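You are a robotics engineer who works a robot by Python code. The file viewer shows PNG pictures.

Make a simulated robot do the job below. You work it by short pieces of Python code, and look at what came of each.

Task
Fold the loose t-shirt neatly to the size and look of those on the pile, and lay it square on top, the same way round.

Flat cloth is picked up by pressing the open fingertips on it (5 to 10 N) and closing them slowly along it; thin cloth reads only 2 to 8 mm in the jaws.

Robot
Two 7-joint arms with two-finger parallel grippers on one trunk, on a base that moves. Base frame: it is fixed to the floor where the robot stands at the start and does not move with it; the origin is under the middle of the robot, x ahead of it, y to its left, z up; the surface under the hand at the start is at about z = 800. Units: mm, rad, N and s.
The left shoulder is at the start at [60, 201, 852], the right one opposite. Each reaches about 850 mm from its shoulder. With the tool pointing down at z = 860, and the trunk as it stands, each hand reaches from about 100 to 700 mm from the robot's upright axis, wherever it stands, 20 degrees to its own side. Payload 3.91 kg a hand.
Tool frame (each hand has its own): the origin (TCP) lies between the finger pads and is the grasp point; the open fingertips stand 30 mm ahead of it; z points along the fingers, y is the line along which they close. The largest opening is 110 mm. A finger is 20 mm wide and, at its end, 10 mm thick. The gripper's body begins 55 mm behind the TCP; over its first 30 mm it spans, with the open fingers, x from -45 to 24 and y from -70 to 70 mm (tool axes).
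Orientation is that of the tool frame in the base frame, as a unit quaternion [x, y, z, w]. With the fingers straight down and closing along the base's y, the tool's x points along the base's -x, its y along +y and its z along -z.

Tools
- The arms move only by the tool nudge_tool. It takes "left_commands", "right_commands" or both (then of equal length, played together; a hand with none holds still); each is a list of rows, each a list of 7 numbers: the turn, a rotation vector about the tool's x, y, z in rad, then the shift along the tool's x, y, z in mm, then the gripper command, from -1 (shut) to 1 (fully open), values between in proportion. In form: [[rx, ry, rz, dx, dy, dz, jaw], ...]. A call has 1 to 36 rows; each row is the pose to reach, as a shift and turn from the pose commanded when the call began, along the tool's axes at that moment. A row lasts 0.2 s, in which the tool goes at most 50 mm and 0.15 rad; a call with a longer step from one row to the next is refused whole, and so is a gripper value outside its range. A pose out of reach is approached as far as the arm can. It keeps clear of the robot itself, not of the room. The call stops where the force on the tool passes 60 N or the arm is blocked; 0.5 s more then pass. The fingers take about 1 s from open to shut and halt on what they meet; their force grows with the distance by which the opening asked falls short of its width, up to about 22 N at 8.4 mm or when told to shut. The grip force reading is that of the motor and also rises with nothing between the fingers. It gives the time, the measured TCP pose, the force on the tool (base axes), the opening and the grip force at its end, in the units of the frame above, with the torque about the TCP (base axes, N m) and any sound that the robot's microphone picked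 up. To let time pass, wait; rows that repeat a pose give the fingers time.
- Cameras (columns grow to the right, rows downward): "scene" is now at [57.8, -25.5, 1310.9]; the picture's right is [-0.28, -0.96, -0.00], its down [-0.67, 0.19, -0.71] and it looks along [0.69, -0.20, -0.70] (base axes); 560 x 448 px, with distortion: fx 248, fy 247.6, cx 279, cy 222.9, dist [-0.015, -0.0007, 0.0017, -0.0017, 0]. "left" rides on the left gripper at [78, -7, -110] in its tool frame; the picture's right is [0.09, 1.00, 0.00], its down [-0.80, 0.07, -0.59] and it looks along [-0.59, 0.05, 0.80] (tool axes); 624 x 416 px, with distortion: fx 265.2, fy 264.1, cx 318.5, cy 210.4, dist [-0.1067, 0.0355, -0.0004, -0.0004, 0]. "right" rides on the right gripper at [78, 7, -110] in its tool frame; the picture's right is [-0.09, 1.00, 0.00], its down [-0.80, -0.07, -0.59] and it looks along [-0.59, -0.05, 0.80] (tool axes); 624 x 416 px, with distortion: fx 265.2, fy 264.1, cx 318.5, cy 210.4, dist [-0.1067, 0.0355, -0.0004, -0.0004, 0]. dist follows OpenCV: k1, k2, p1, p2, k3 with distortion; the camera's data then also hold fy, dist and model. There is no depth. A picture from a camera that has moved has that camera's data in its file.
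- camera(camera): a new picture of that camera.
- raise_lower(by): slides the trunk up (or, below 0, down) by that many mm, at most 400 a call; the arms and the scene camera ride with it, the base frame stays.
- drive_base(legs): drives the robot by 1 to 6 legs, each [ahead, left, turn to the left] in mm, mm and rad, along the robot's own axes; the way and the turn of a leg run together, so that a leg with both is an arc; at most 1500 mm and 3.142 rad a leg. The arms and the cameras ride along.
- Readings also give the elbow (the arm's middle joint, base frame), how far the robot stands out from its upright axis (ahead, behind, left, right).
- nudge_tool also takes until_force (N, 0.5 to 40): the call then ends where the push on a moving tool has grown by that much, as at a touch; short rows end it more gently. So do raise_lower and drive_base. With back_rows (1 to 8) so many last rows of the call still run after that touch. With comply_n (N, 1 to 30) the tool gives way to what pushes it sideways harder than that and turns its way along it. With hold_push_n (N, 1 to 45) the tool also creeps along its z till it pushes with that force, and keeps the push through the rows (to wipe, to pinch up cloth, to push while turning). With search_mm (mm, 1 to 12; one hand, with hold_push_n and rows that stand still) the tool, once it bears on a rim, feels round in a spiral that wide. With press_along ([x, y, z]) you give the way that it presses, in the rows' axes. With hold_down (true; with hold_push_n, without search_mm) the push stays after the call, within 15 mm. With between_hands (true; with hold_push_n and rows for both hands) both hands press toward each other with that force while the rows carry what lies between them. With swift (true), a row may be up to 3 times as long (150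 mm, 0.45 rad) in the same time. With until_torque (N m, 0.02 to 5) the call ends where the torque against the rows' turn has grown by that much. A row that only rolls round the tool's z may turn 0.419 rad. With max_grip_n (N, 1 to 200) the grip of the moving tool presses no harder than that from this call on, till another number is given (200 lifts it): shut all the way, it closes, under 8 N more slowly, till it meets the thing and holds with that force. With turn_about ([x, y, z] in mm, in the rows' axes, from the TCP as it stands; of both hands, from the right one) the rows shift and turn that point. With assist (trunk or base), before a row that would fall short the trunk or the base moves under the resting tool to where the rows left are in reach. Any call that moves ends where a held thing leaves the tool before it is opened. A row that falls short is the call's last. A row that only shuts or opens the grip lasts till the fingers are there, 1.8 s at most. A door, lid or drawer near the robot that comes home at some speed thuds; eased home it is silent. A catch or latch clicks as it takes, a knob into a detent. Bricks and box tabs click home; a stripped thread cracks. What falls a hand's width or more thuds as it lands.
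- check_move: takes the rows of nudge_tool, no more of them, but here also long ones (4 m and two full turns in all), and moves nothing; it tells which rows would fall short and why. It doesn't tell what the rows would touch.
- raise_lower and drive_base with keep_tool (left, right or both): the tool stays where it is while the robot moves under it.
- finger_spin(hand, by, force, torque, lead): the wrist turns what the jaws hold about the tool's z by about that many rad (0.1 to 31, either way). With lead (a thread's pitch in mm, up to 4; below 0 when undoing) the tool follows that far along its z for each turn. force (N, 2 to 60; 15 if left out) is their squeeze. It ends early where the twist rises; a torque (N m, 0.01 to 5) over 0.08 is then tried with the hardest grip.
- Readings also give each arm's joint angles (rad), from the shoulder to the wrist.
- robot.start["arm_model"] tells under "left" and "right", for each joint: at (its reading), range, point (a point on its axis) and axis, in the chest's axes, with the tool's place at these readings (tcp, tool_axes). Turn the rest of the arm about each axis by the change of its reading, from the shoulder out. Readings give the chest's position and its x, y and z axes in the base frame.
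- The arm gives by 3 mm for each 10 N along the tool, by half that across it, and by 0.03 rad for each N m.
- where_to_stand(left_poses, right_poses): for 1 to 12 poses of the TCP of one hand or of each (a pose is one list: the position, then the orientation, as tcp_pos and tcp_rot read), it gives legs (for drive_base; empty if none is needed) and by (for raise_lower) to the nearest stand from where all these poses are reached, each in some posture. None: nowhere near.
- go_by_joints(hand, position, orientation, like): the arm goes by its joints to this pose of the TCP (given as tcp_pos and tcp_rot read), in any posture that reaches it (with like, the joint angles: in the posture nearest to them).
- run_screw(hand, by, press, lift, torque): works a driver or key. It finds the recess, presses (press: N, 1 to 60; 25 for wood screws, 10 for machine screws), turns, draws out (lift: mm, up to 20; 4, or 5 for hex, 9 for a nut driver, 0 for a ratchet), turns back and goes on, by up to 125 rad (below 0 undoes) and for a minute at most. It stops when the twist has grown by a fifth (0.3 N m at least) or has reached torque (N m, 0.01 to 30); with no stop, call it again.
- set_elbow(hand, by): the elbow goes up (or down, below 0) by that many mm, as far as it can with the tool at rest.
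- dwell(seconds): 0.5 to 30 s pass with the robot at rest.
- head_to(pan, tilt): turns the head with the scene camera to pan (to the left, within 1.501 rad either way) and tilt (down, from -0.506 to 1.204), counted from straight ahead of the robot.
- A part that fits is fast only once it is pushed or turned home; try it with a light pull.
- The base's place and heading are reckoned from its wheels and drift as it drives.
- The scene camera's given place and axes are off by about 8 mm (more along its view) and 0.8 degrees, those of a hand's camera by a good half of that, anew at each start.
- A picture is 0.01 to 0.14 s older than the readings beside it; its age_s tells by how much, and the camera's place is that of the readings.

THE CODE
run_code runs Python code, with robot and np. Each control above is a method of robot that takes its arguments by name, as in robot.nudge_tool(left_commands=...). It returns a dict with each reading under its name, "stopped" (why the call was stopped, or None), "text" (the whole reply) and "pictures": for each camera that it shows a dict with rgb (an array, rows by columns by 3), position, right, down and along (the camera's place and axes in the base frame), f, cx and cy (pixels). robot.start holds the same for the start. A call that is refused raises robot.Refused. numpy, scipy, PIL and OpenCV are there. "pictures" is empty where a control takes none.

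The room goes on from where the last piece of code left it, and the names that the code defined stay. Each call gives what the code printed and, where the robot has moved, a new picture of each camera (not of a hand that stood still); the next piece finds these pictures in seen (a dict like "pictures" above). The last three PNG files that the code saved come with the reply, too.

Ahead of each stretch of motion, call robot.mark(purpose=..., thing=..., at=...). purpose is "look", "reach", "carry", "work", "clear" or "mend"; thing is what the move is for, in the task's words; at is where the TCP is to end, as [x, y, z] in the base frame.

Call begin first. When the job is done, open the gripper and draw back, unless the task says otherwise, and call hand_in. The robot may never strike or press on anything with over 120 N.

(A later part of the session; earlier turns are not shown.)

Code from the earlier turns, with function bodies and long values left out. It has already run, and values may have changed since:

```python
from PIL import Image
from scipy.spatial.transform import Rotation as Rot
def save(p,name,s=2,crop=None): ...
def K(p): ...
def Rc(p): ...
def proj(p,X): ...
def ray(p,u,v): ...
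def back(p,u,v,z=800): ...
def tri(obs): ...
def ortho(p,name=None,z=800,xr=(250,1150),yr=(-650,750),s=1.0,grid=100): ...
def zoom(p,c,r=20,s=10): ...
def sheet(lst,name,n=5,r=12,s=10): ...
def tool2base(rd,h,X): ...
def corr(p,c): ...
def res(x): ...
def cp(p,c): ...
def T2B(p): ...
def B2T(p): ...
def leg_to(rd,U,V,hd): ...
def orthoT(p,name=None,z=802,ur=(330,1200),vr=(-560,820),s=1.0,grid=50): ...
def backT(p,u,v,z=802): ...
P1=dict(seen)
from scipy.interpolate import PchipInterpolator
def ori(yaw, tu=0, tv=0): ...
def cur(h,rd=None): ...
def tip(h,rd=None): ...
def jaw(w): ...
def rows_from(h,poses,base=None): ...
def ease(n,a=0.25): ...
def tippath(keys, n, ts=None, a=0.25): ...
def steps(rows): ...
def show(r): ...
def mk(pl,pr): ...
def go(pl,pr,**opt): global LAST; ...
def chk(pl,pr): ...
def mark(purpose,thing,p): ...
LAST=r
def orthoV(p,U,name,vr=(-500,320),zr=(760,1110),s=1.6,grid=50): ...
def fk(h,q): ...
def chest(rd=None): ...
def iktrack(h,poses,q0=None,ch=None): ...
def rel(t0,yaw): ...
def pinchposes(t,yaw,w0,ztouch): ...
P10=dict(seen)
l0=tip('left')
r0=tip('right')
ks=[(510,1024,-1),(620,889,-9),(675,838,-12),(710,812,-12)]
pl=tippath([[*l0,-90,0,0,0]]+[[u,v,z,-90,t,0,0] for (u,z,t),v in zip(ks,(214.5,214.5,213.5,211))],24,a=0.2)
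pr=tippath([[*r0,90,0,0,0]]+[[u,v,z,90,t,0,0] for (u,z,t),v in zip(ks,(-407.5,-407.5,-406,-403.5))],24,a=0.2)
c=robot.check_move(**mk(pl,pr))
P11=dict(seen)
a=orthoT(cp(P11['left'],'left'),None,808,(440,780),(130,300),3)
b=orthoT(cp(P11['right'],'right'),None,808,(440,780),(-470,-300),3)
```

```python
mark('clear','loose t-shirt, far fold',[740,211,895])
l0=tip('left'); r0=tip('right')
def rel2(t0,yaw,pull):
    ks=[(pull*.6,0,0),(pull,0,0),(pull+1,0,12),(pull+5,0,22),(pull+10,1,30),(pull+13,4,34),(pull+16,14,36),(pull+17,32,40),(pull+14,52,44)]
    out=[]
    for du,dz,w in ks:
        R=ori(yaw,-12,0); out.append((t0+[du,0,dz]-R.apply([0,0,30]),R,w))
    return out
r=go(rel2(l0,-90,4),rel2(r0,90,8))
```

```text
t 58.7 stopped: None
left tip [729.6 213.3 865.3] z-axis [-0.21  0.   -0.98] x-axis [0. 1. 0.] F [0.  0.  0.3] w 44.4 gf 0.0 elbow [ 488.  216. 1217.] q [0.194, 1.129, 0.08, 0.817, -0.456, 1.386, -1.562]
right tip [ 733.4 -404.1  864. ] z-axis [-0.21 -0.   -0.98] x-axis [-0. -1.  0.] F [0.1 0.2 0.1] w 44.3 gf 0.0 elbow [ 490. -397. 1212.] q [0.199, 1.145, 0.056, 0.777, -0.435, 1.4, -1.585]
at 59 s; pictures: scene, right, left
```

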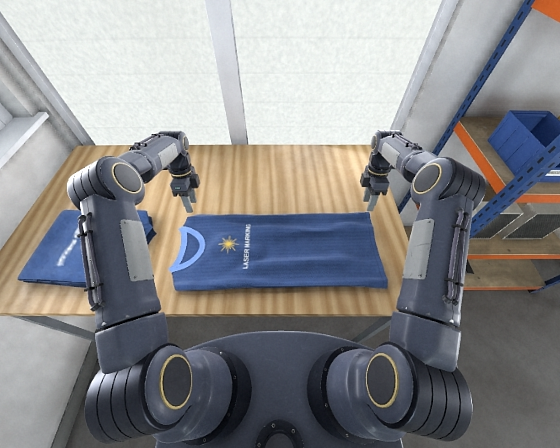

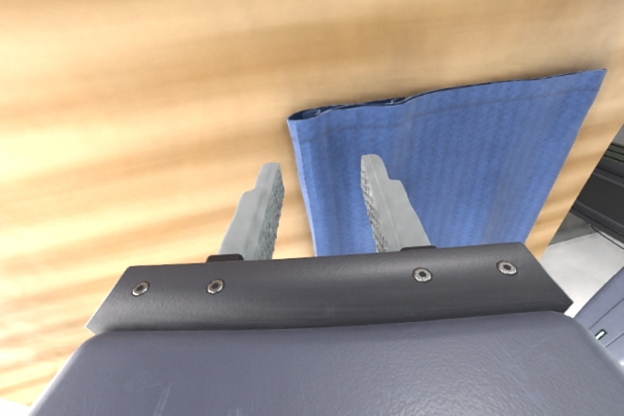

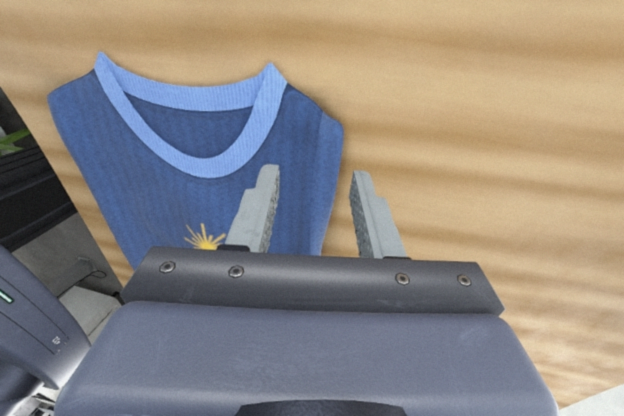

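```python
P12=dict(seen)
_=orthoT(cp(P12['scene'],'scene'),'a.png',812,(370,830),(-500,340),1.6)
_=orthoT(cp(P10['scene'],'scene'),'b.png',830,(400,800),(300,760),2.5)
sheet([(P1['left'],574,299),(P1['scene'],48,113),(P10['scene'],48,113)],'c.png',3,40,5)
```

```text
at 59 s; pictures: a.png, b.png, c.png
```

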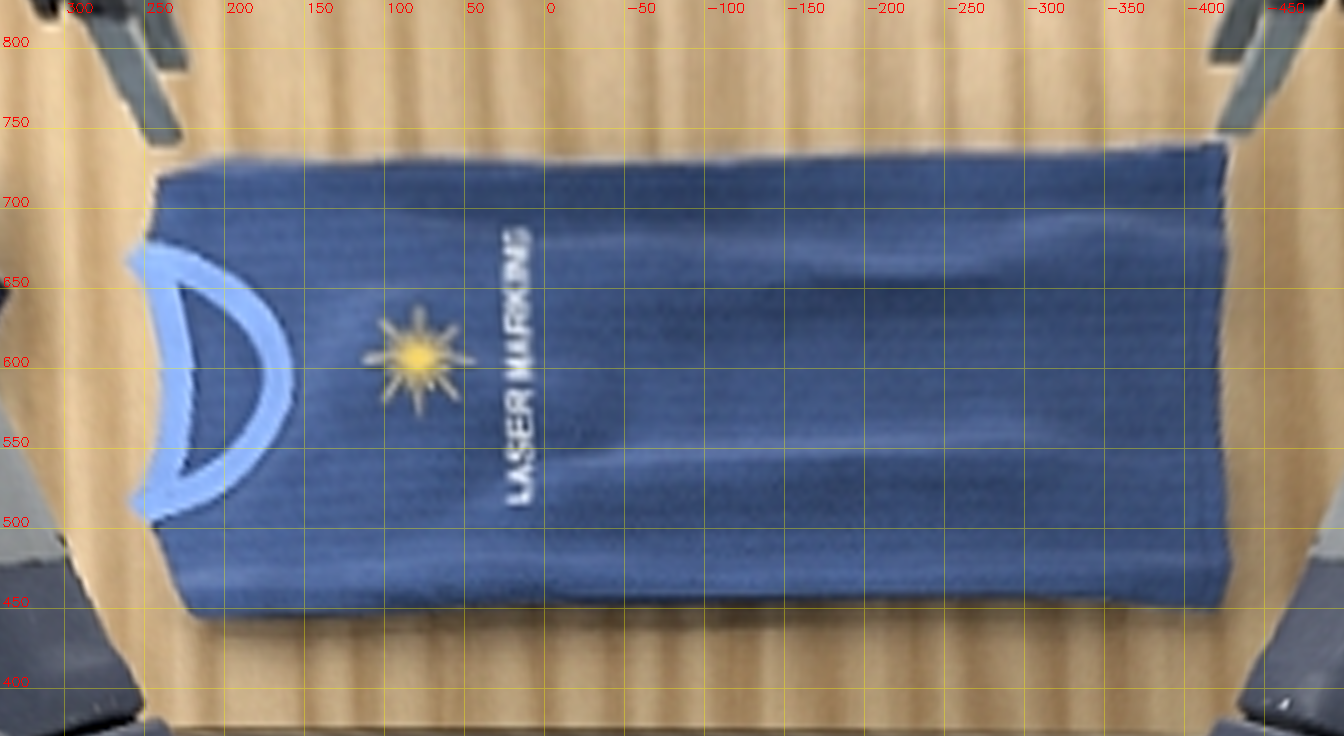

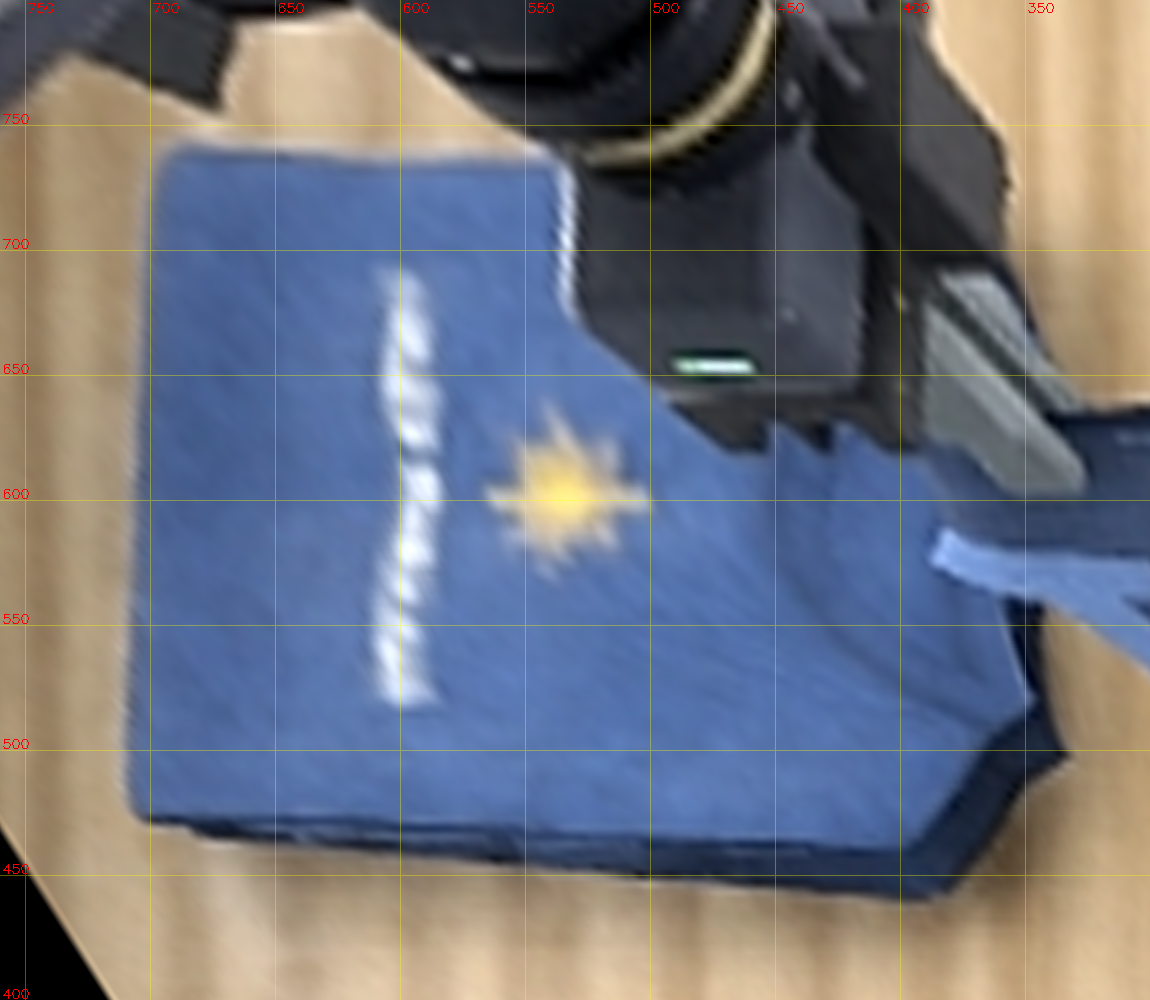

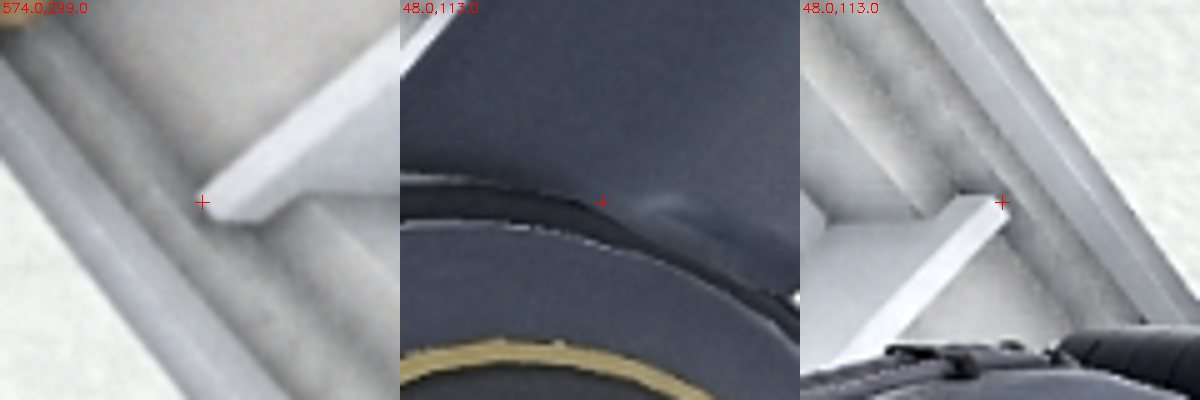

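```python
X,e=tri([(cp(P1['left'],'left'),576,302),(cp(P10['scene'],'scene'),47.3,111.7)]); print('sill',B2T(X).round(),e)
VH=-94.
l0=tip('left'); r0=tip('right')
pl=tippath([[*l0,-90,-12,0,44],[720,120,900,-120,-7,0,55],[706,-60,890,-170,-1,0,70],[705,VH,855,-180,0,0,70],[705,VH,828,-180,0,0,70]],18)
pr=tippath([[*r0,90,-12,0,44],[640,-330,900,60,-7,0,55],[505,-130,890,10,-1,0,70],[483,VH,855,0,0,0,70],[483,VH,828,0,0,0,70]],18)
chk(pl,pr)
ol=iktrack('left',pl); orr=iktrack('right',pr)
print(ol[-1],orr[-1])
def segd(a,b,c,d):
    t=np.linspace(0,1,25)[:,None]; A=a+(b-a)*t; B=c+(d-c)*t
    return np.linalg.norm(A[:,None]-B[None],axis=2).min()
def clear(ol,orr,pl,pr):
    out=[]
    for a,b,p,q in zip(ol,orr,pl,pr):
        out.append(round(min(segd(*s,*t) for s in ((a[1],a[2]),(a[2],p[0])) for t in ((b[1],b[2]),(b[2],q[0])))))
    return out
print(clear(ol,orr,pl,pr))
def pair(C,ang,half,tv=0,w=0):
    # ang 0: left far/right near ... 180: left near/right far
    d=Rot.from_euler('z',ang,degrees=True).apply([half,0,0]); o=[]
    for s,y in ((1,-180+ang),(-1,ang)):
        R=ori(y,0,tv); o.append((np.array(C)+s*d-R.apply([0,0,30]),R,w))
    return o
def pairpath(keys,n,ts=None,a=.25):
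    k=np.array(keys,float)   # U,V,Z,ang,half,tv
    if ts is None:
        d=np.r_[0,np.cumsum(np.linalg.norm(np.diff(k[:,:4]*[1,1,1,2.5],axis=0),axis=1))]; ts=d/d[-1]
    f=PchipInterpolator(ts,k); o=[pair(q[:3],q[3],q[4],q[5]) for q in f(ease(n,a))]
    return [x[0] for x in o],[x[1] for x in o]
a,b=pairpath([[594,VH,805,0,111,0],[590,VH,1130,0,113,0],[585,VH,1190,30,113,0],[585,VH,1205,110,113,0]],14)
ol2=iktrack('left',a,ol[-1][0]); or2=iktrack('right',b,orr[-1][0])
for x,y in zip(ol2,or2): print(x[0].round(2),round(x[3],3),y[0].round(2),round(y[3],3))
print(clear(ol2,or2,a,b))
for hd,Vr in ((20,480),(30,440),(38,400)):
    ch=(np.array([128,Vr,1101.]),Rot.from_euler('z',hd,degrees=True))
    C0=ch[0]+ch[1].apply([457,0,0]); 
    a2,b2=pairpath([[C0[0],C0[1],1205,110+hd,113,0],[598,345,1195,180,113,0],[600,500,1020,180,113,-8],[603,680,845,180,113,-15]],14)
    o3=iktrack('left',a2,ol2[-1][0],ch); o4=iktrack('right',b2,or2[-1][0],ch)
    print(hd,Vr,C0.round(),'max elbowV',max(o[1][1] for o in o3).round(),'err',max(o[3] for o in o3+o4).round(3),clear(o3,o4,a2,b2))
    print('  ',o3[-1][0].round(2),o3[-1][1].round(),o4[-1][0].round(2),o4[-1][1].round(), 'min j4',min(o[0][3] for o in o4).round(2))
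```

```text
sill [1148.  868.  968.] [array([0.4, 0.5]), array([0.3, 0.4])]
[(np.float64(26.9), 0.132), (np.float64(33.6), 0.132)]
every row is in reach
(array([-0.165,  1.269,  0.343,  1.092, -0.779,  1.068, -2.373]), array([ 508.58 ,   96.1  , 1213.369]), array([ 705.078,  -93.95 , 1063.002]), np.float64(8.58312488488385e-05)) (array([-0.77 ,  0.961, -0.284,  1.988, -0.149,  0.411,  0.725]), array([ 389.716, -176.73 , 1349.005]), array([ 482.949,  -94.072, 1063.   ]), np.float64(3.770893348094736e-08))
[610, 594, 568, 534, 493, 451, 408, 363, 318, 278, 242, 213, 191, 173, 167, 169, 171, 173]
[-0.16  1.28  0.34  1.09 -0.78  1.06 -2.37] 0.0 [-0.76  0.98 -0.28  1.98 -0.15  0.39  0.73] 0.0
[-0.17  1.22  0.36  1.1  -0.76  1.11 -2.38] 0.0 [-0.79  0.88 -0.29  2.   -0.15  0.49  0.73] 0.0
[-0.19  1.14  0.39  1.09 -0.73  1.21 -2.4 ] 0.0 [-0.84  0.74 -0.3   1.99 -0.15  0.64  0.73] 0.0
[-0.22  1.06  0.41  1.04 -0.7   1.33 -2.42] 0.0 [-0.89  0.6  -0.31  1.95 -0.15  0.83  0.73] 0.0
[-0.26  1.01  0.43  0.96 -0.67  1.46 -2.45] 0.0 [-0.94  0.49 -0.31  1.88 -0.16  1.01  0.74] 0.0
[-0.3   0.98  0.45  0.86 -0.65  1.58 -2.48] 0.0 [-0.97  0.42 -0.31  1.79 -0.16  1.17  0.75] 0.0
[-0.35  0.97  0.45  0.72 -0.65  1.71 -2.51] 0.0 [-1.    0.37 -0.31  1.7  -0.16  1.32  0.76] 0.0
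[-0.37  0.94  0.43  0.62 -0.64  1.82 -2.42] 0.0 [-0.98  0.31 -0.28  1.62 -0.18  1.46  0.59] 0.0
[-0.34  0.81  0.37  0.73 -0.56  1.82 -2.08] 0.0 [-0.86  0.24 -0.21  1.56 -0.23  1.55  0.14] 0.0
[-0.31  0.66  0.3   0.91 -0.49  1.76 -1.74] 0.0 [-0.73  0.25 -0.17  1.5  -0.25  1.58 -0.31] 0.0
[-0.33  0.51  0.21  1.11 -0.41  1.7  -1.37] 0.0 [-0.58  0.31 -0.11  1.38 -0.28  1.62 -0.78] 0.0
[-0.38  0.4   0.14  1.26 -0.36  1.66 -1.03] 0.0 [-0.49  0.4  -0.05  1.24 -0.3   1.65 -1.16] 0.0
[-0.43  0.33  0.11  1.35 -0.34  1.64 -0.78] 0.0 [-0.44  0.48 -0.01  1.13 -0.31  1.68 -1.39] 0.0
[-0.46  0.31  0.1   1.38 -0.33  1.64 -0.66] 0.0 [-0.43  0.51  0.01  1.08 -0.32  1.69 -1.5 ] 0.0
[174, 170, 163, 154, 146, 139, 133, 150, 198, 223, 226, 226, 226, 226]
20 480 [ 557.  636. 1101.] max elbowV 806.0 err 0.0 [226, 216, 181, 126, 84, 72, 91, 126, 154, 169, 177, 178, 176, 173]
   [-0.19  0.83 -0.02  1.89 -0.15  0.53 -0.03] [ 331.  806. 1333.] [-0.35  1.53  0.06  0.46 -0.58  1.5  -2.27] [ 515.  517. 1154.] min j4 0.46
30 440 [ 524.  668. 1101.] max elbowV 787.0 err 0.0 [226, 219, 190, 140, 97, 80, 94, 129, 160, 175, 184, 185, 184, 182]
   [-0.23  0.92  0.03  1.72 -0.18  0.66 -0.1 ] [ 299.  787. 1314.] [-0.24  1.44 -0.    0.56 -0.52  1.46 -2.21] [ 531.  510. 1171.] min j4 0.56
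38 400 [ 488.  681. 1101.] max elbowV 761.0 err 0.0 [226, 221, 197, 151, 110, 90, 100, 134, 164, 179, 187, 189, 187, 186]
   [-0.25  1.01  0.07  1.55 -0.21  0.79 -0.17] [ 272.  761. 1295.] [-0.16  1.41 -0.06  0.56 -0.46  1.45 -2.18] [ 538.  505. 1172.] min j4 0.56
at 59 s; pictures: scene
```

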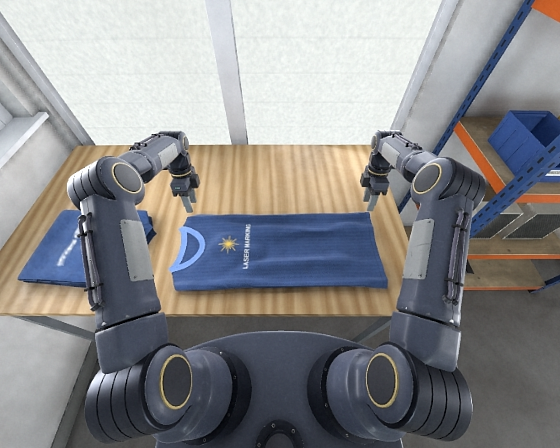

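```python
save(P10['left'],'a.png',3,(0,40,270,416))
save(P10['right'],'b.png',3,(380,40,624,416))
save(P12['right'],'c.png',3,(380,100,624,416))
```

```text
at 59 s; pictures: a.png, b.png, c.png
```

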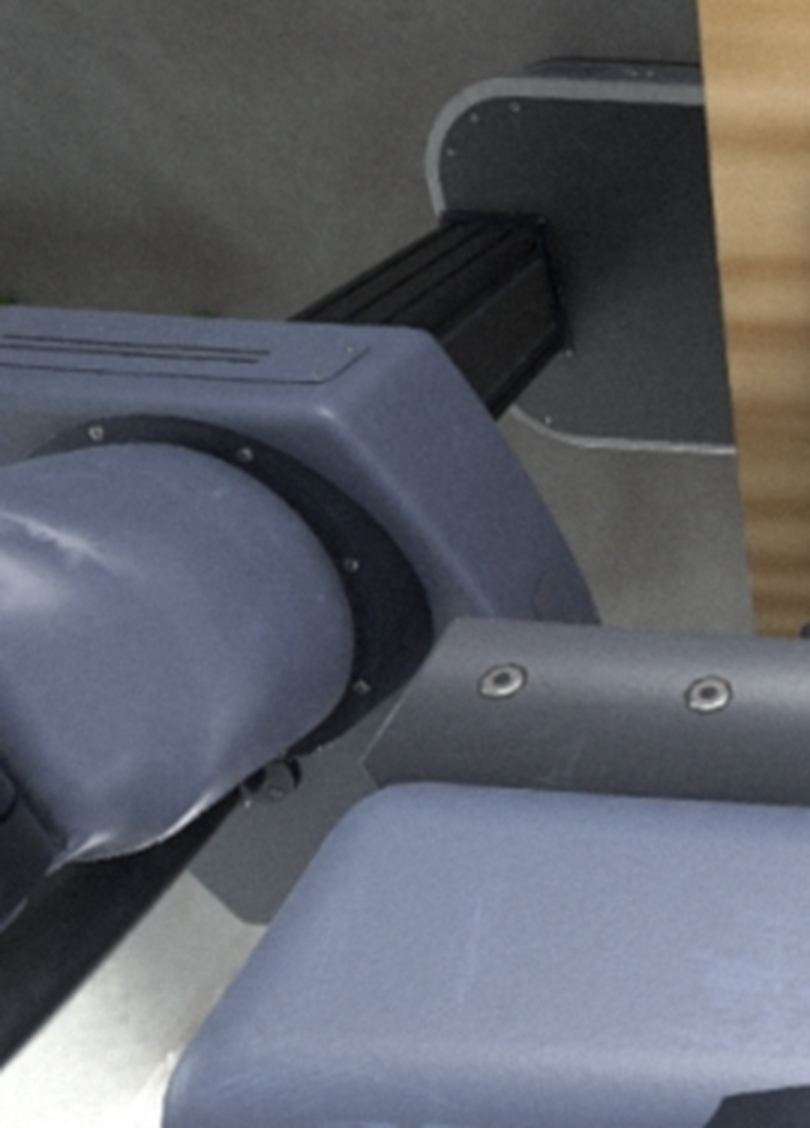

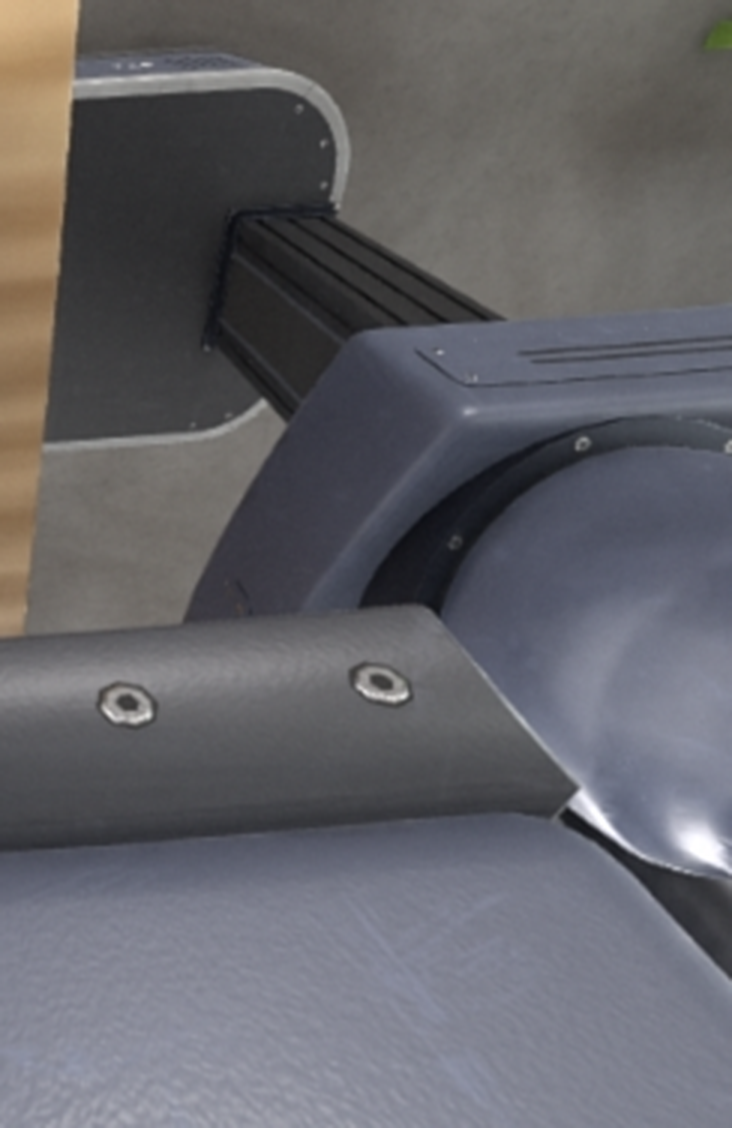

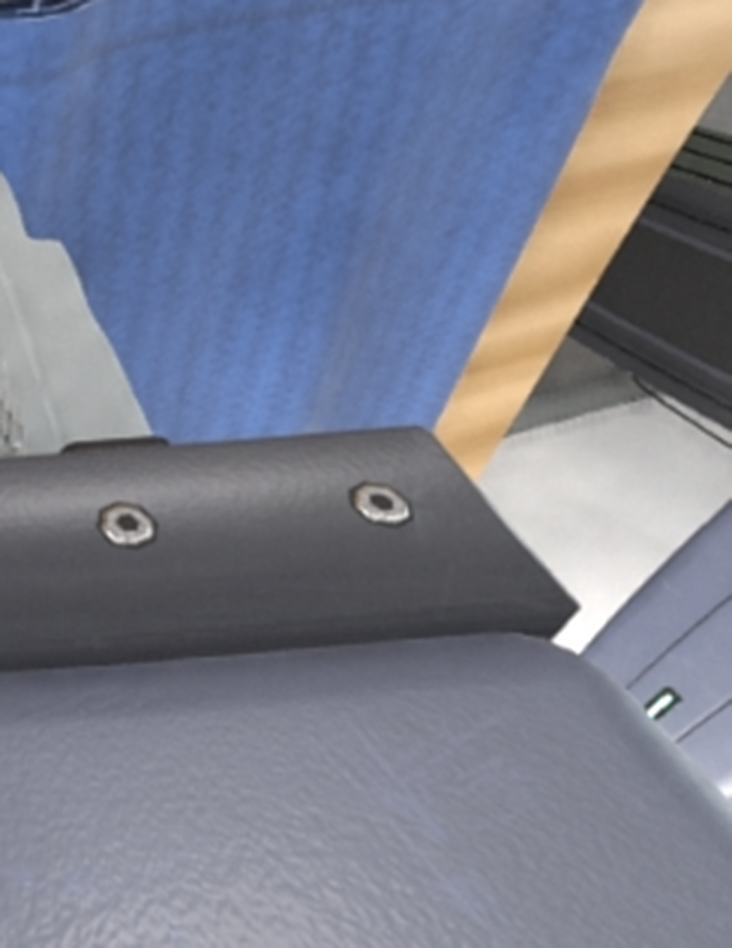

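```python
Lc,Rc10=cp(P10['left'],'left'),cp(P10['right'],'right'); c0=chest()[0]; print('chest',c0)
for o in ([(Lc,181.5,111.5),(Rc10,448.3,155)],[(Lc,190,156.7),(Rc10,456.7,110.7)]):
    X,e=tri(o); print((B2T(X)-[c0[0],c0[1],0]).round(),e)
for uv in ((144,149.7),(108,177)):
  d=B2T(ray(Lc,*uv)); o=B2T(Lc['position'])
  print([ (o+d*(c0[1]+y-o[1])/d[1]-[c0[0],c0[1],0]).round() for y in (160,180,200,220)])
best=[]
for Ur in (128,160,190):
  for Vr in (280,320,360):
    for hd in (20,35,50):
        ch=(np.array([Ur,Vr,1101.]),Rot.from_euler('z',hd,degrees=True))
        a2,b2=pairpath([[598,350,1190,180,113,0],[600,500,1020,180,113,-5],[603,680,845,180,113,-10]],6,a=.05)
        a0,b0=pairpath([[590,350,1190,130,113,0],[598,350,1190,180,113,0]],3)
        o3=iktrack('left',a0+a2,ol2[-1][0],ch); o4=iktrack('right',b0+b2,or2[-1][0],ch)
        print(Ur,Vr,hd,'err',max(o[3] for o in o3+o4).round(3),'clear',min(clear(o3,o4,a0+a2,b0+b2)),'j4',min(o[0][3] for o in o4).round(2),'j7',o3[-1][0][6].round(2),min(o[0][6] for o in o4).round(2))
```

```text
chest [ 131.446  -91.088 1101.3  ]
[-113.   88.  234.] [array([-0.1,  0. ]), array([-0.1,  0. ])]
[-111.  -88.  240.] [array([ 0.4, -0. ]), array([0.4, 0. ])]
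[array([ 31., 160., 713.]), array([ 59., 180., 755.]), array([ 88., 200., 796.]), array([116., 220., 837.])]
[array([ 28., 160., 822.]), array([ 57., 180., 854.]), array([ 85., 200., 886.]), array([114., 220., 918.])]
128 280 20 err 0.435 clear 141 j4 -0.03 j7 -0.48 -2.49
128 280 35 err 0.409 clear 140 j4 -0.19 j7 -0.37 -2.47
128 280 50 err 0.081 clear 127 j4 -0.12 j7 -0.34 -2.55
128 320 20 err 0.361 clear 133 j4 -0.18 j7 -0.39 -2.73
128 320 35 err 0.551 clear 31 j4 0.03 j7 -0.29 -2.55
128 320 50 err 0.0 clear 111 j4 0.54 j7 -0.26 -2.63
128 360 20 err 0.239 clear 121 j4 -0.19 j7 -0.29 -2.6
128 360 35 err 0.0 clear 111 j4 0.0 j7 -0.2 -2.63
128 360 50 err 0.0 clear 93 j4 0.82 j7 -0.17 -2.72
160 280 20 err 0.518 clear 152 j4 -0.01 j7 -0.52 -2.4
160 280 35 err 0.307 clear 150 j4 -0.16 j7 -0.4 -2.57
160 280 50 err 0.0 clear 140 j4 0.36 j7 -0.36 -2.47
160 320 20 err 0.438 clear 105 j4 0.17 j7 -0.42 -2.45
160 320 35 err 0.15 clear 137 j4 -0.13 j7 -0.31 -2.49
160 320 50 err 0.0 clear 126 j4 0.73 j7 -0.27 -2.55
160 360 20 err 0.335 clear 131 j4 -0.02 j7 -0.32 -2.52
160 360 35 err 0.0 clear 122 j4 0.5 j7 -0.21 -2.57
160 360 50 err 0.0 clear 110 j4 0.97 j7 -0.18 -2.64
190 280 20 err 0.636 clear 34 j4 0.05 j7 -0.55 -2.38
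190 280 35 err 0.545 clear 82 j4 0.13 j7 -0.43 -2.36
190 280 50 err 0.0 clear 153 j4 0.58 j7 -0.38 -2.4
190 320 20 err 0.352 clear 97 j4 0.08 j7 -0.44 -2.4
190 320 35 err 0.0 clear 147 j4 0.27 j7 -0.33 -2.43
190 320 50 err 0.0 clear 141 j4 0.87 j7 -0.29 -2.47
190 360 20 err 0.192 clear 140 j4 -0.19 j7 -0.34 -2.48
190 360 35 err 0.0 clear 132 j4 0.69 j7 -0.23 -2.52
190 360 50 err 0.0 clear 126 j4 1.08 j7 -0.19 -2.55
at 59 s; pictures: none, as the robot has not moved
```

```python
print('plant',backT(Rc10,620,52,300).round(),backT(Rc10,620,52,0).round())
mark('reach','loose t-shirt, half fold line',[705,VH,858])
r=go(pl,pr)
```

```text
plant [-408. -339.  300.] [-715. -290.    0.]
t 62.7 stopped: None
left tip [704.6 -93.9 828. ] z-axis [-0.  0. -1.] x-axis [ 1.  0. -0.] F [-0.1 -0.2  0. ] w 68.4 gf 0.0 elbow [ 506.   95. 1216.] q [-0.169, 1.265, 0.335, 1.096, -0.771, 1.065, -2.372]
right tip [481.1 -93.8 826.6] z-axis [ 0. -0. -1.] x-axis [-1. -0. -0.] F [ 0.1  0.2 -0.2] w 70.3 gf 0.0 elbow [ 385. -173. 1349.] q [-0.784, 0.967, -0.291, 1.991, -0.138, 0.405, 0.721]
at 63 s; pictures: scene, right, left
```

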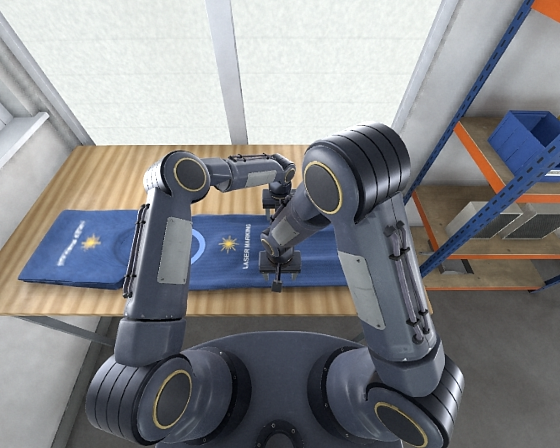

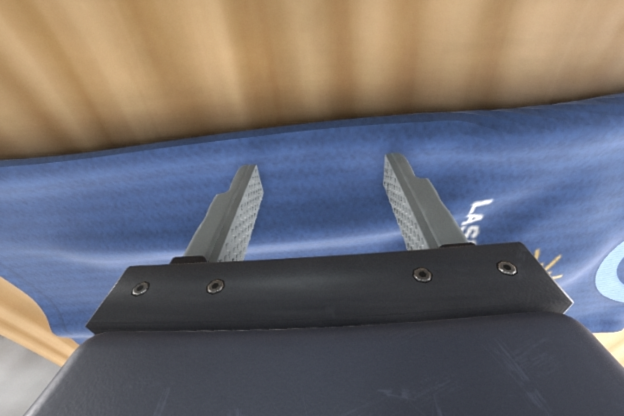

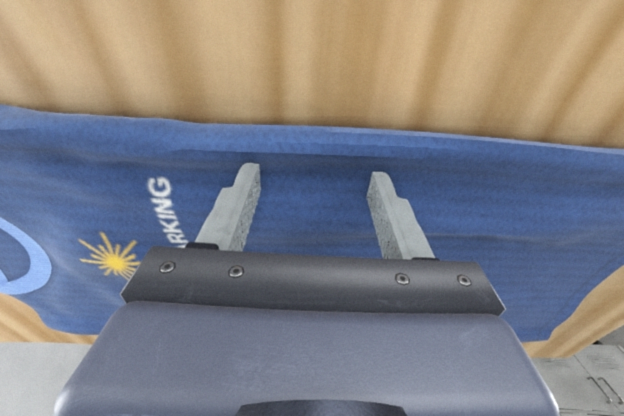

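```python
P13=dict(seen)
a=orthoT(cp(P13['left'],'left'),None,808,(640,780),(-280,100),3,25); b=orthoT(cp(P13['right'],'right'),None,808,(410,550),(-280,100),3,25)
Image.fromarray(np.vstack([a,b])).save('c.png')
```

```text
at 63 s; pictures: c.png
```

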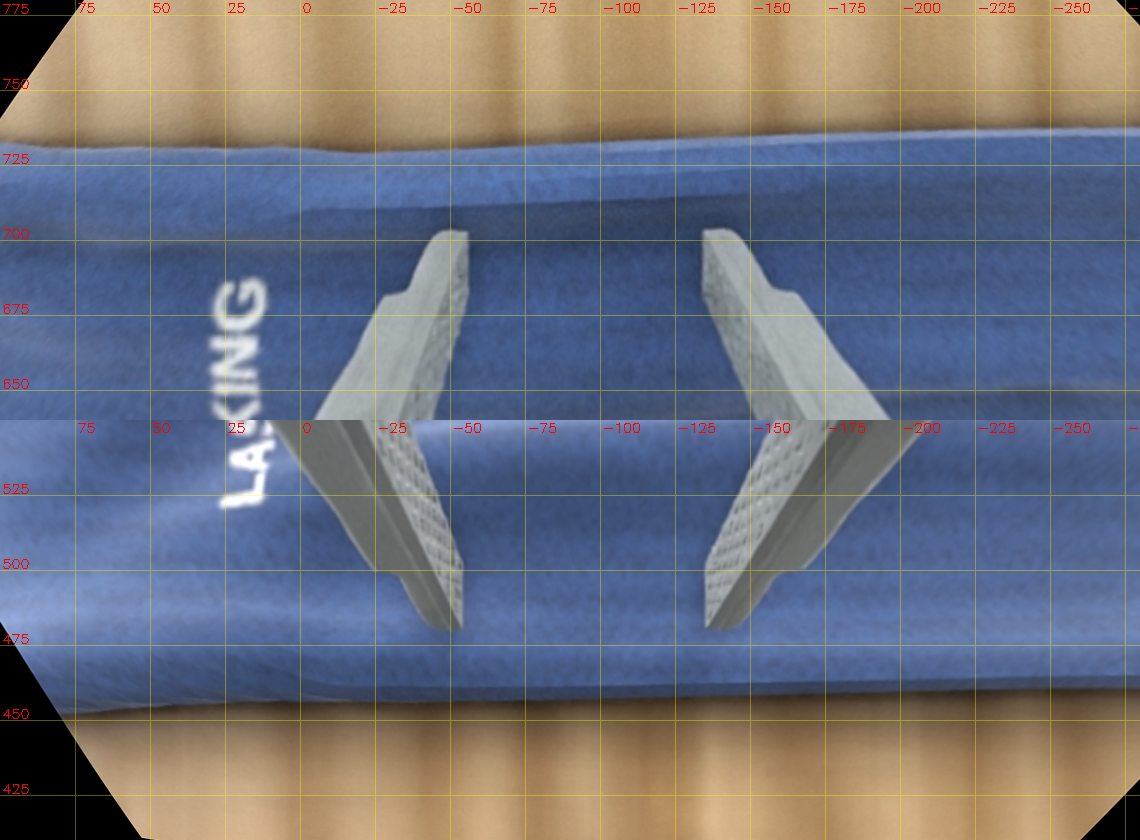

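```python
mark('reach','loose t-shirt, half fold line',[706,VH,834])
def pinch3(t,yaw,w0,zs):
    R=ori(yaw); P=lambda z:np.array([t[0],t[1],z+30.])
    ws=list(np.arange(w0-5,9,-5.))+[0,0,0]
    return [(P(z),R,w0) for z in zs]+[(P(zs[-1]),R,w) for w in ws]
zs=[821,815,811,809,809,809]
r=go(pinch3([706,VH],-180,70,zs),pinch3([483,VH],0,70,zs),hold_push_n=9)
mark('work','loose t-shirt, fold in half',[707,VH,900])
l0=tip('left'); r0=tip('right')
pl=tippath([[*l0,-180,0,0,0],[707.5,VH,868,-180,0,0,0]],7,a=0.4)
pr=tippath([[*r0,0,0,0,0],[481.5,VH,868,0,0,0,0]],7,a=0.4)
r=go(pl,pr)
```

```text
t 67.6 stopped: None
left tip [707.2 -94.8 805.1] z-axis [ 0.01 -0.   -1.  ] x-axis [1.   0.   0.01] F [-0.8 -0.9  8.9] w 8.4 gf 18.1 elbow [ 510.   91. 1201.] q [-0.161, 1.312, 0.323, 1.073, -0.784, 1.028, -2.375]
right tip [483.8 -94.2 804.4] z-axis [ 0.    0.01 -1.  ] x-axis [-1. -0. -0.] F [ 1.6 -0.9  7.2] w 8.9 gf 16.8 elbow [ 399. -166. 1333.] q [-0.75, 1.03, -0.284, 1.974, -0.136, 0.349, 0.709]
t 70.1 stopped: None
left tip [707.  -93.5 864.1] z-axis [-0.01 -0.   -1.  ] x-axis [ 1.    0.   -0.01] F [-0.2 -0.1 -0.3] w 8.2 gf 18.0 elbow [ 499.   99. 1234.] q [-0.18, 1.208, 0.354, 1.087, -0.742, 1.131, -2.393]
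right tip [481.1 -93.9 864.8] z-axis [ 0.   -0.01 -1.  ] x-axis [-1. -0. -0.] F [ 0.3  0.  -0.6] w 8.2 gf 15.8 elbow [ 363. -193. 1373.] q [-0.819, 0.859, -0.304, 1.998, -0.134, 0.511, 0.717]
at 70 s; pictures: scene, right, left
```

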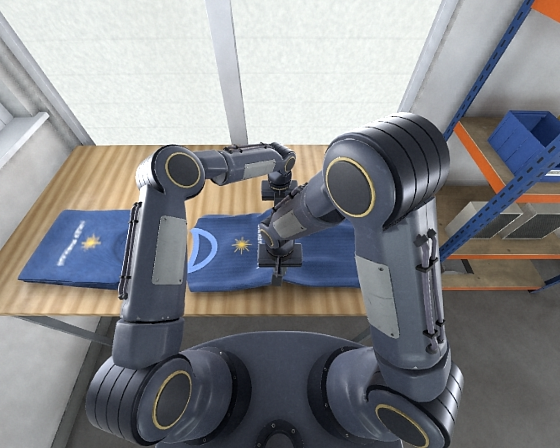

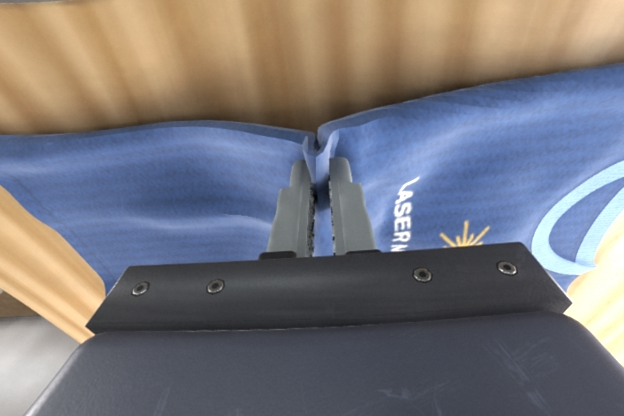

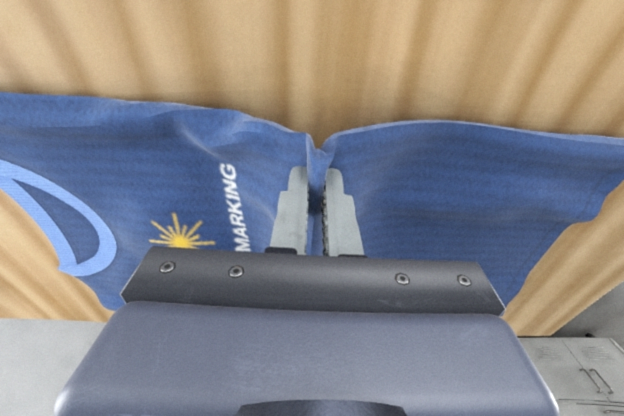

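```python
mark('work','loose t-shirt, fold in half',[705,VH,1190])
a,b=pairpath([[594,VH,864.5,0,113,0],[594,VH,1000,0,114.5,0],[591,VH,1165,0,114.5,0]],18,a=.25)
c=robot.check_move(**mk(a,b)); print(c['text'])
if 'every row is in reach' in c['text']: r=go(a,b)
```

```text
every row is in reach
t 74.3 stopped: None
left tip [ 705.4  -94.7 1165. ] z-axis [-0.  0. -1.] x-axis [ 1. -0. -0.] F [-0.5 -0.3 -0.6] w 8.2 gf 17.8 elbow [ 449.   62. 1310.] q [-0.422, 1.011, 0.41, 0.49, -0.648, 1.868, -2.594]
right tip [ 477.2  -95.6 1164.7] z-axis [-0.    0.01 -1.  ] x-axis [-1. -0.  0.] F [ 0.3  0.1 -1. ] w 8.2 gf 15.4 elbow [ 249. -310. 1433.] q [-1.005, 0.346, -0.288, 1.58, -0.162, 1.461, 0.759]
at 74 s; pictures: scene, right, left
```

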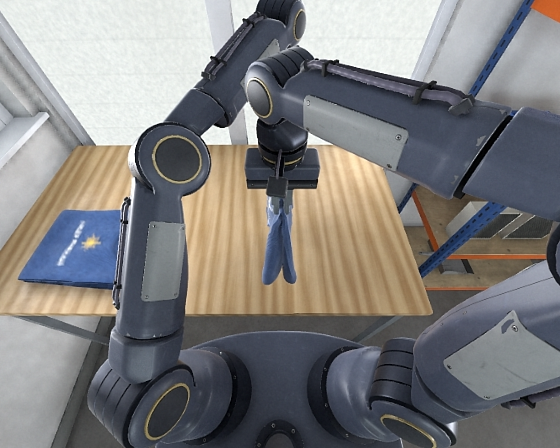

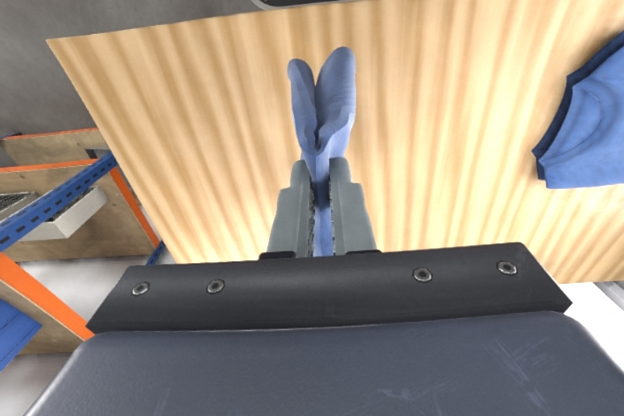

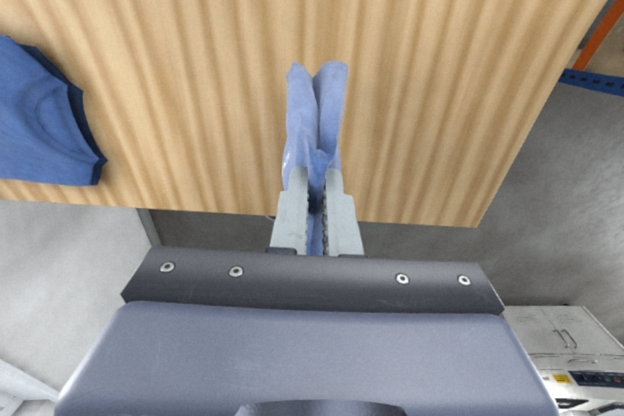

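```python
P14=dict(seen)
def cr(p,box,s): 
    im=Image.fromarray(p['rgb']).crop(box); return np.array(im.resize((im.width*s,im.height*s),Image.LANCZOS))
Image.fromarray(np.hstack([cr(P14['right'],(270,35,375,185),5),cr(P14['left'],(265,45,370,195),5),cr(P14['scene'],(245,160,315,310),5)])).save('a.png')
```

```text
at 74 s; pictures: a.png
```

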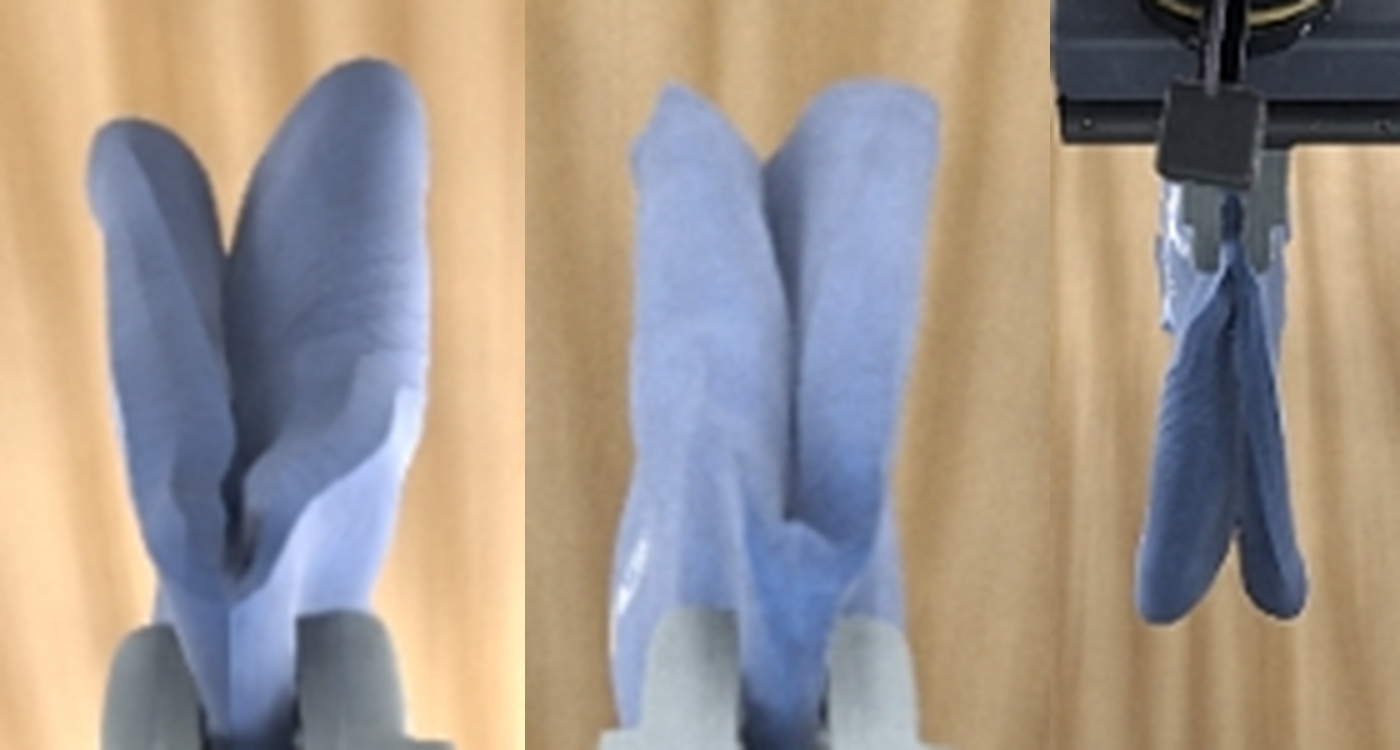

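```python
mark('carry','folded t-shirt, to the pile',[517,-13,1230])
a,b=pairpath([[591.3,-95,1165,0,114,0],[588,VH,1178,35,114,0],[590,VH,1195,90,114,0],[597,VH,1200,135,114,0]],28,a=.25)
print([steps(v) for v in mk(a,b).values()])
c=robot.check_move(**mk(a,b)); print(c['text'])
if 'every row is in reach' in c['text']: r=go(a,b)
```

```text
[(np.float64(12.5), 0.107), (np.float64(13.1), 0.107)]
every row is in reach
t 80.8 stopped: None
left tip [ 516.   -13.  1199.2] z-axis [ 0.  0. -1.] x-axis [-0.7   0.71  0.  ] F [ 0.1 -0.3 -0.8] w 8.0 gf 16.5 elbow [ 268.  180. 1422.] q [-0.508, 0.278, 0.143, 1.47, -0.319, 1.613, -0.122]
right tip [ 677.1 -174.3 1199.7] z-axis [-0.01 -0.   -1.  ] x-axis [ 0.7  -0.71 -0.  ] F [-0.2  0.5 -1. ] w 7.7 gf 13.9 elbow [ 392. -286. 1371.] q [-0.452, 0.735, -0.044, 0.764, -0.298, 1.785, -1.976]
at 81 s; pictures: scene, right, left
```

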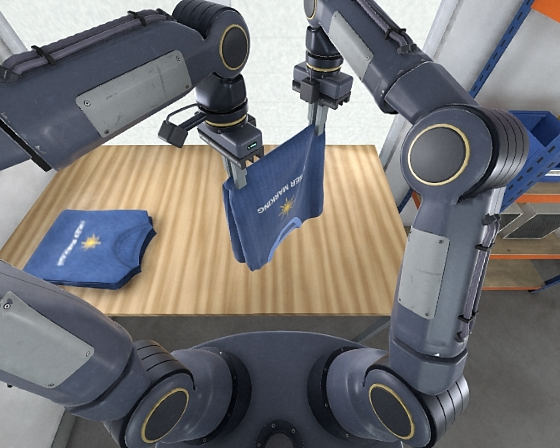

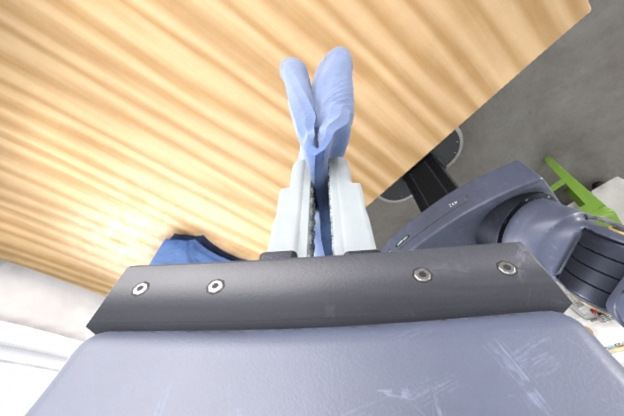

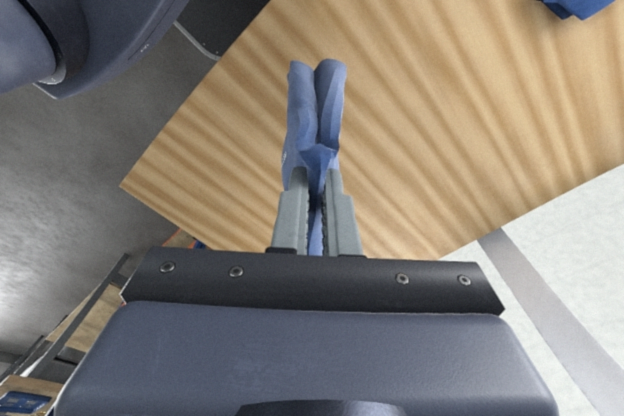

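```python
P15=dict(seen)
ims=[orthoT(cp(p,k),None,0,(-900,700),(-700,1100),0.33,200) for p,k in ((P14['left'],'left'),(P15['right'],'right'),(P10['left'],'left'),(P15['scene'],'scene'))]
Image.fromarray(np.vstack([np.hstack(ims[:2]),np.hstack(ims[2:])])).save('a.png')
print(LAST['stands out'],LAST['robot x, y, heading'])
```

```text
[620.0, 290.0, 350.0, 300.0] [112.8, -109.6, -0.144]
at 81 s; pictures: a.png
```

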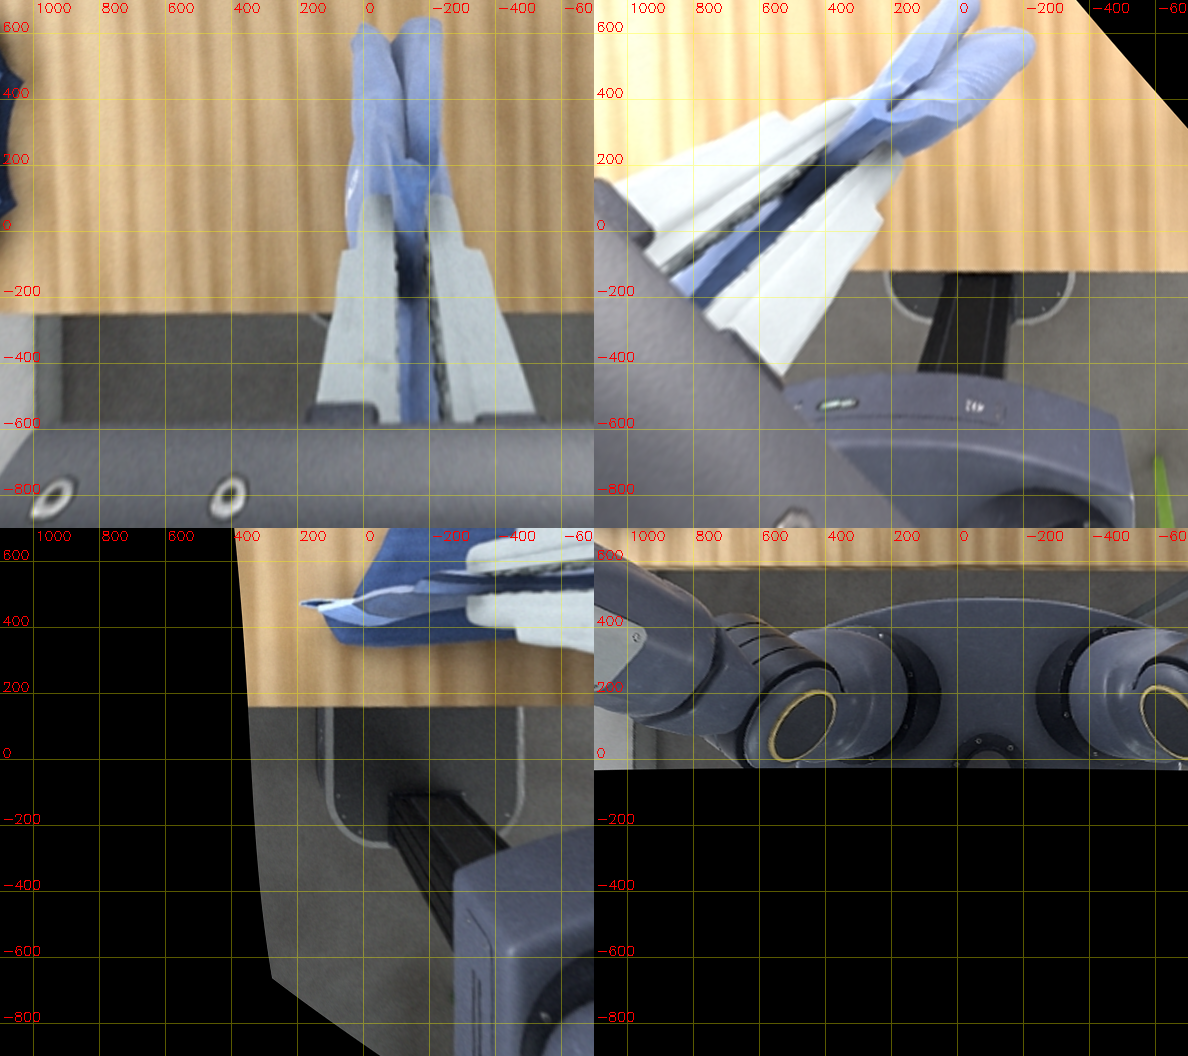

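```python
save(P15['right'],'a.png',5,(370,120,624,280))
for uv in ((518,160),):
    X,e=tri([(Rc10,497.7,151),(cp(P15['right'],'right'),*uv)]); print((B2T(X)-[c0[0],c0[1],0]).round(),e)
X,e=tri([(Rc10,536,177),(cp(P15['right'],'right'),546,183)]); print((B2T(X)-[c0[0],c0[1],0]).round(),e)
```

```text
[ 129. -229.  855.] [array([-0.6, -0.3]), array([0.2, 0.4])]
[ 121. -229.  931.] [array([3.9, 1.9]), array([-1.3, -2. ])]
at 81 s; pictures: a.png
```

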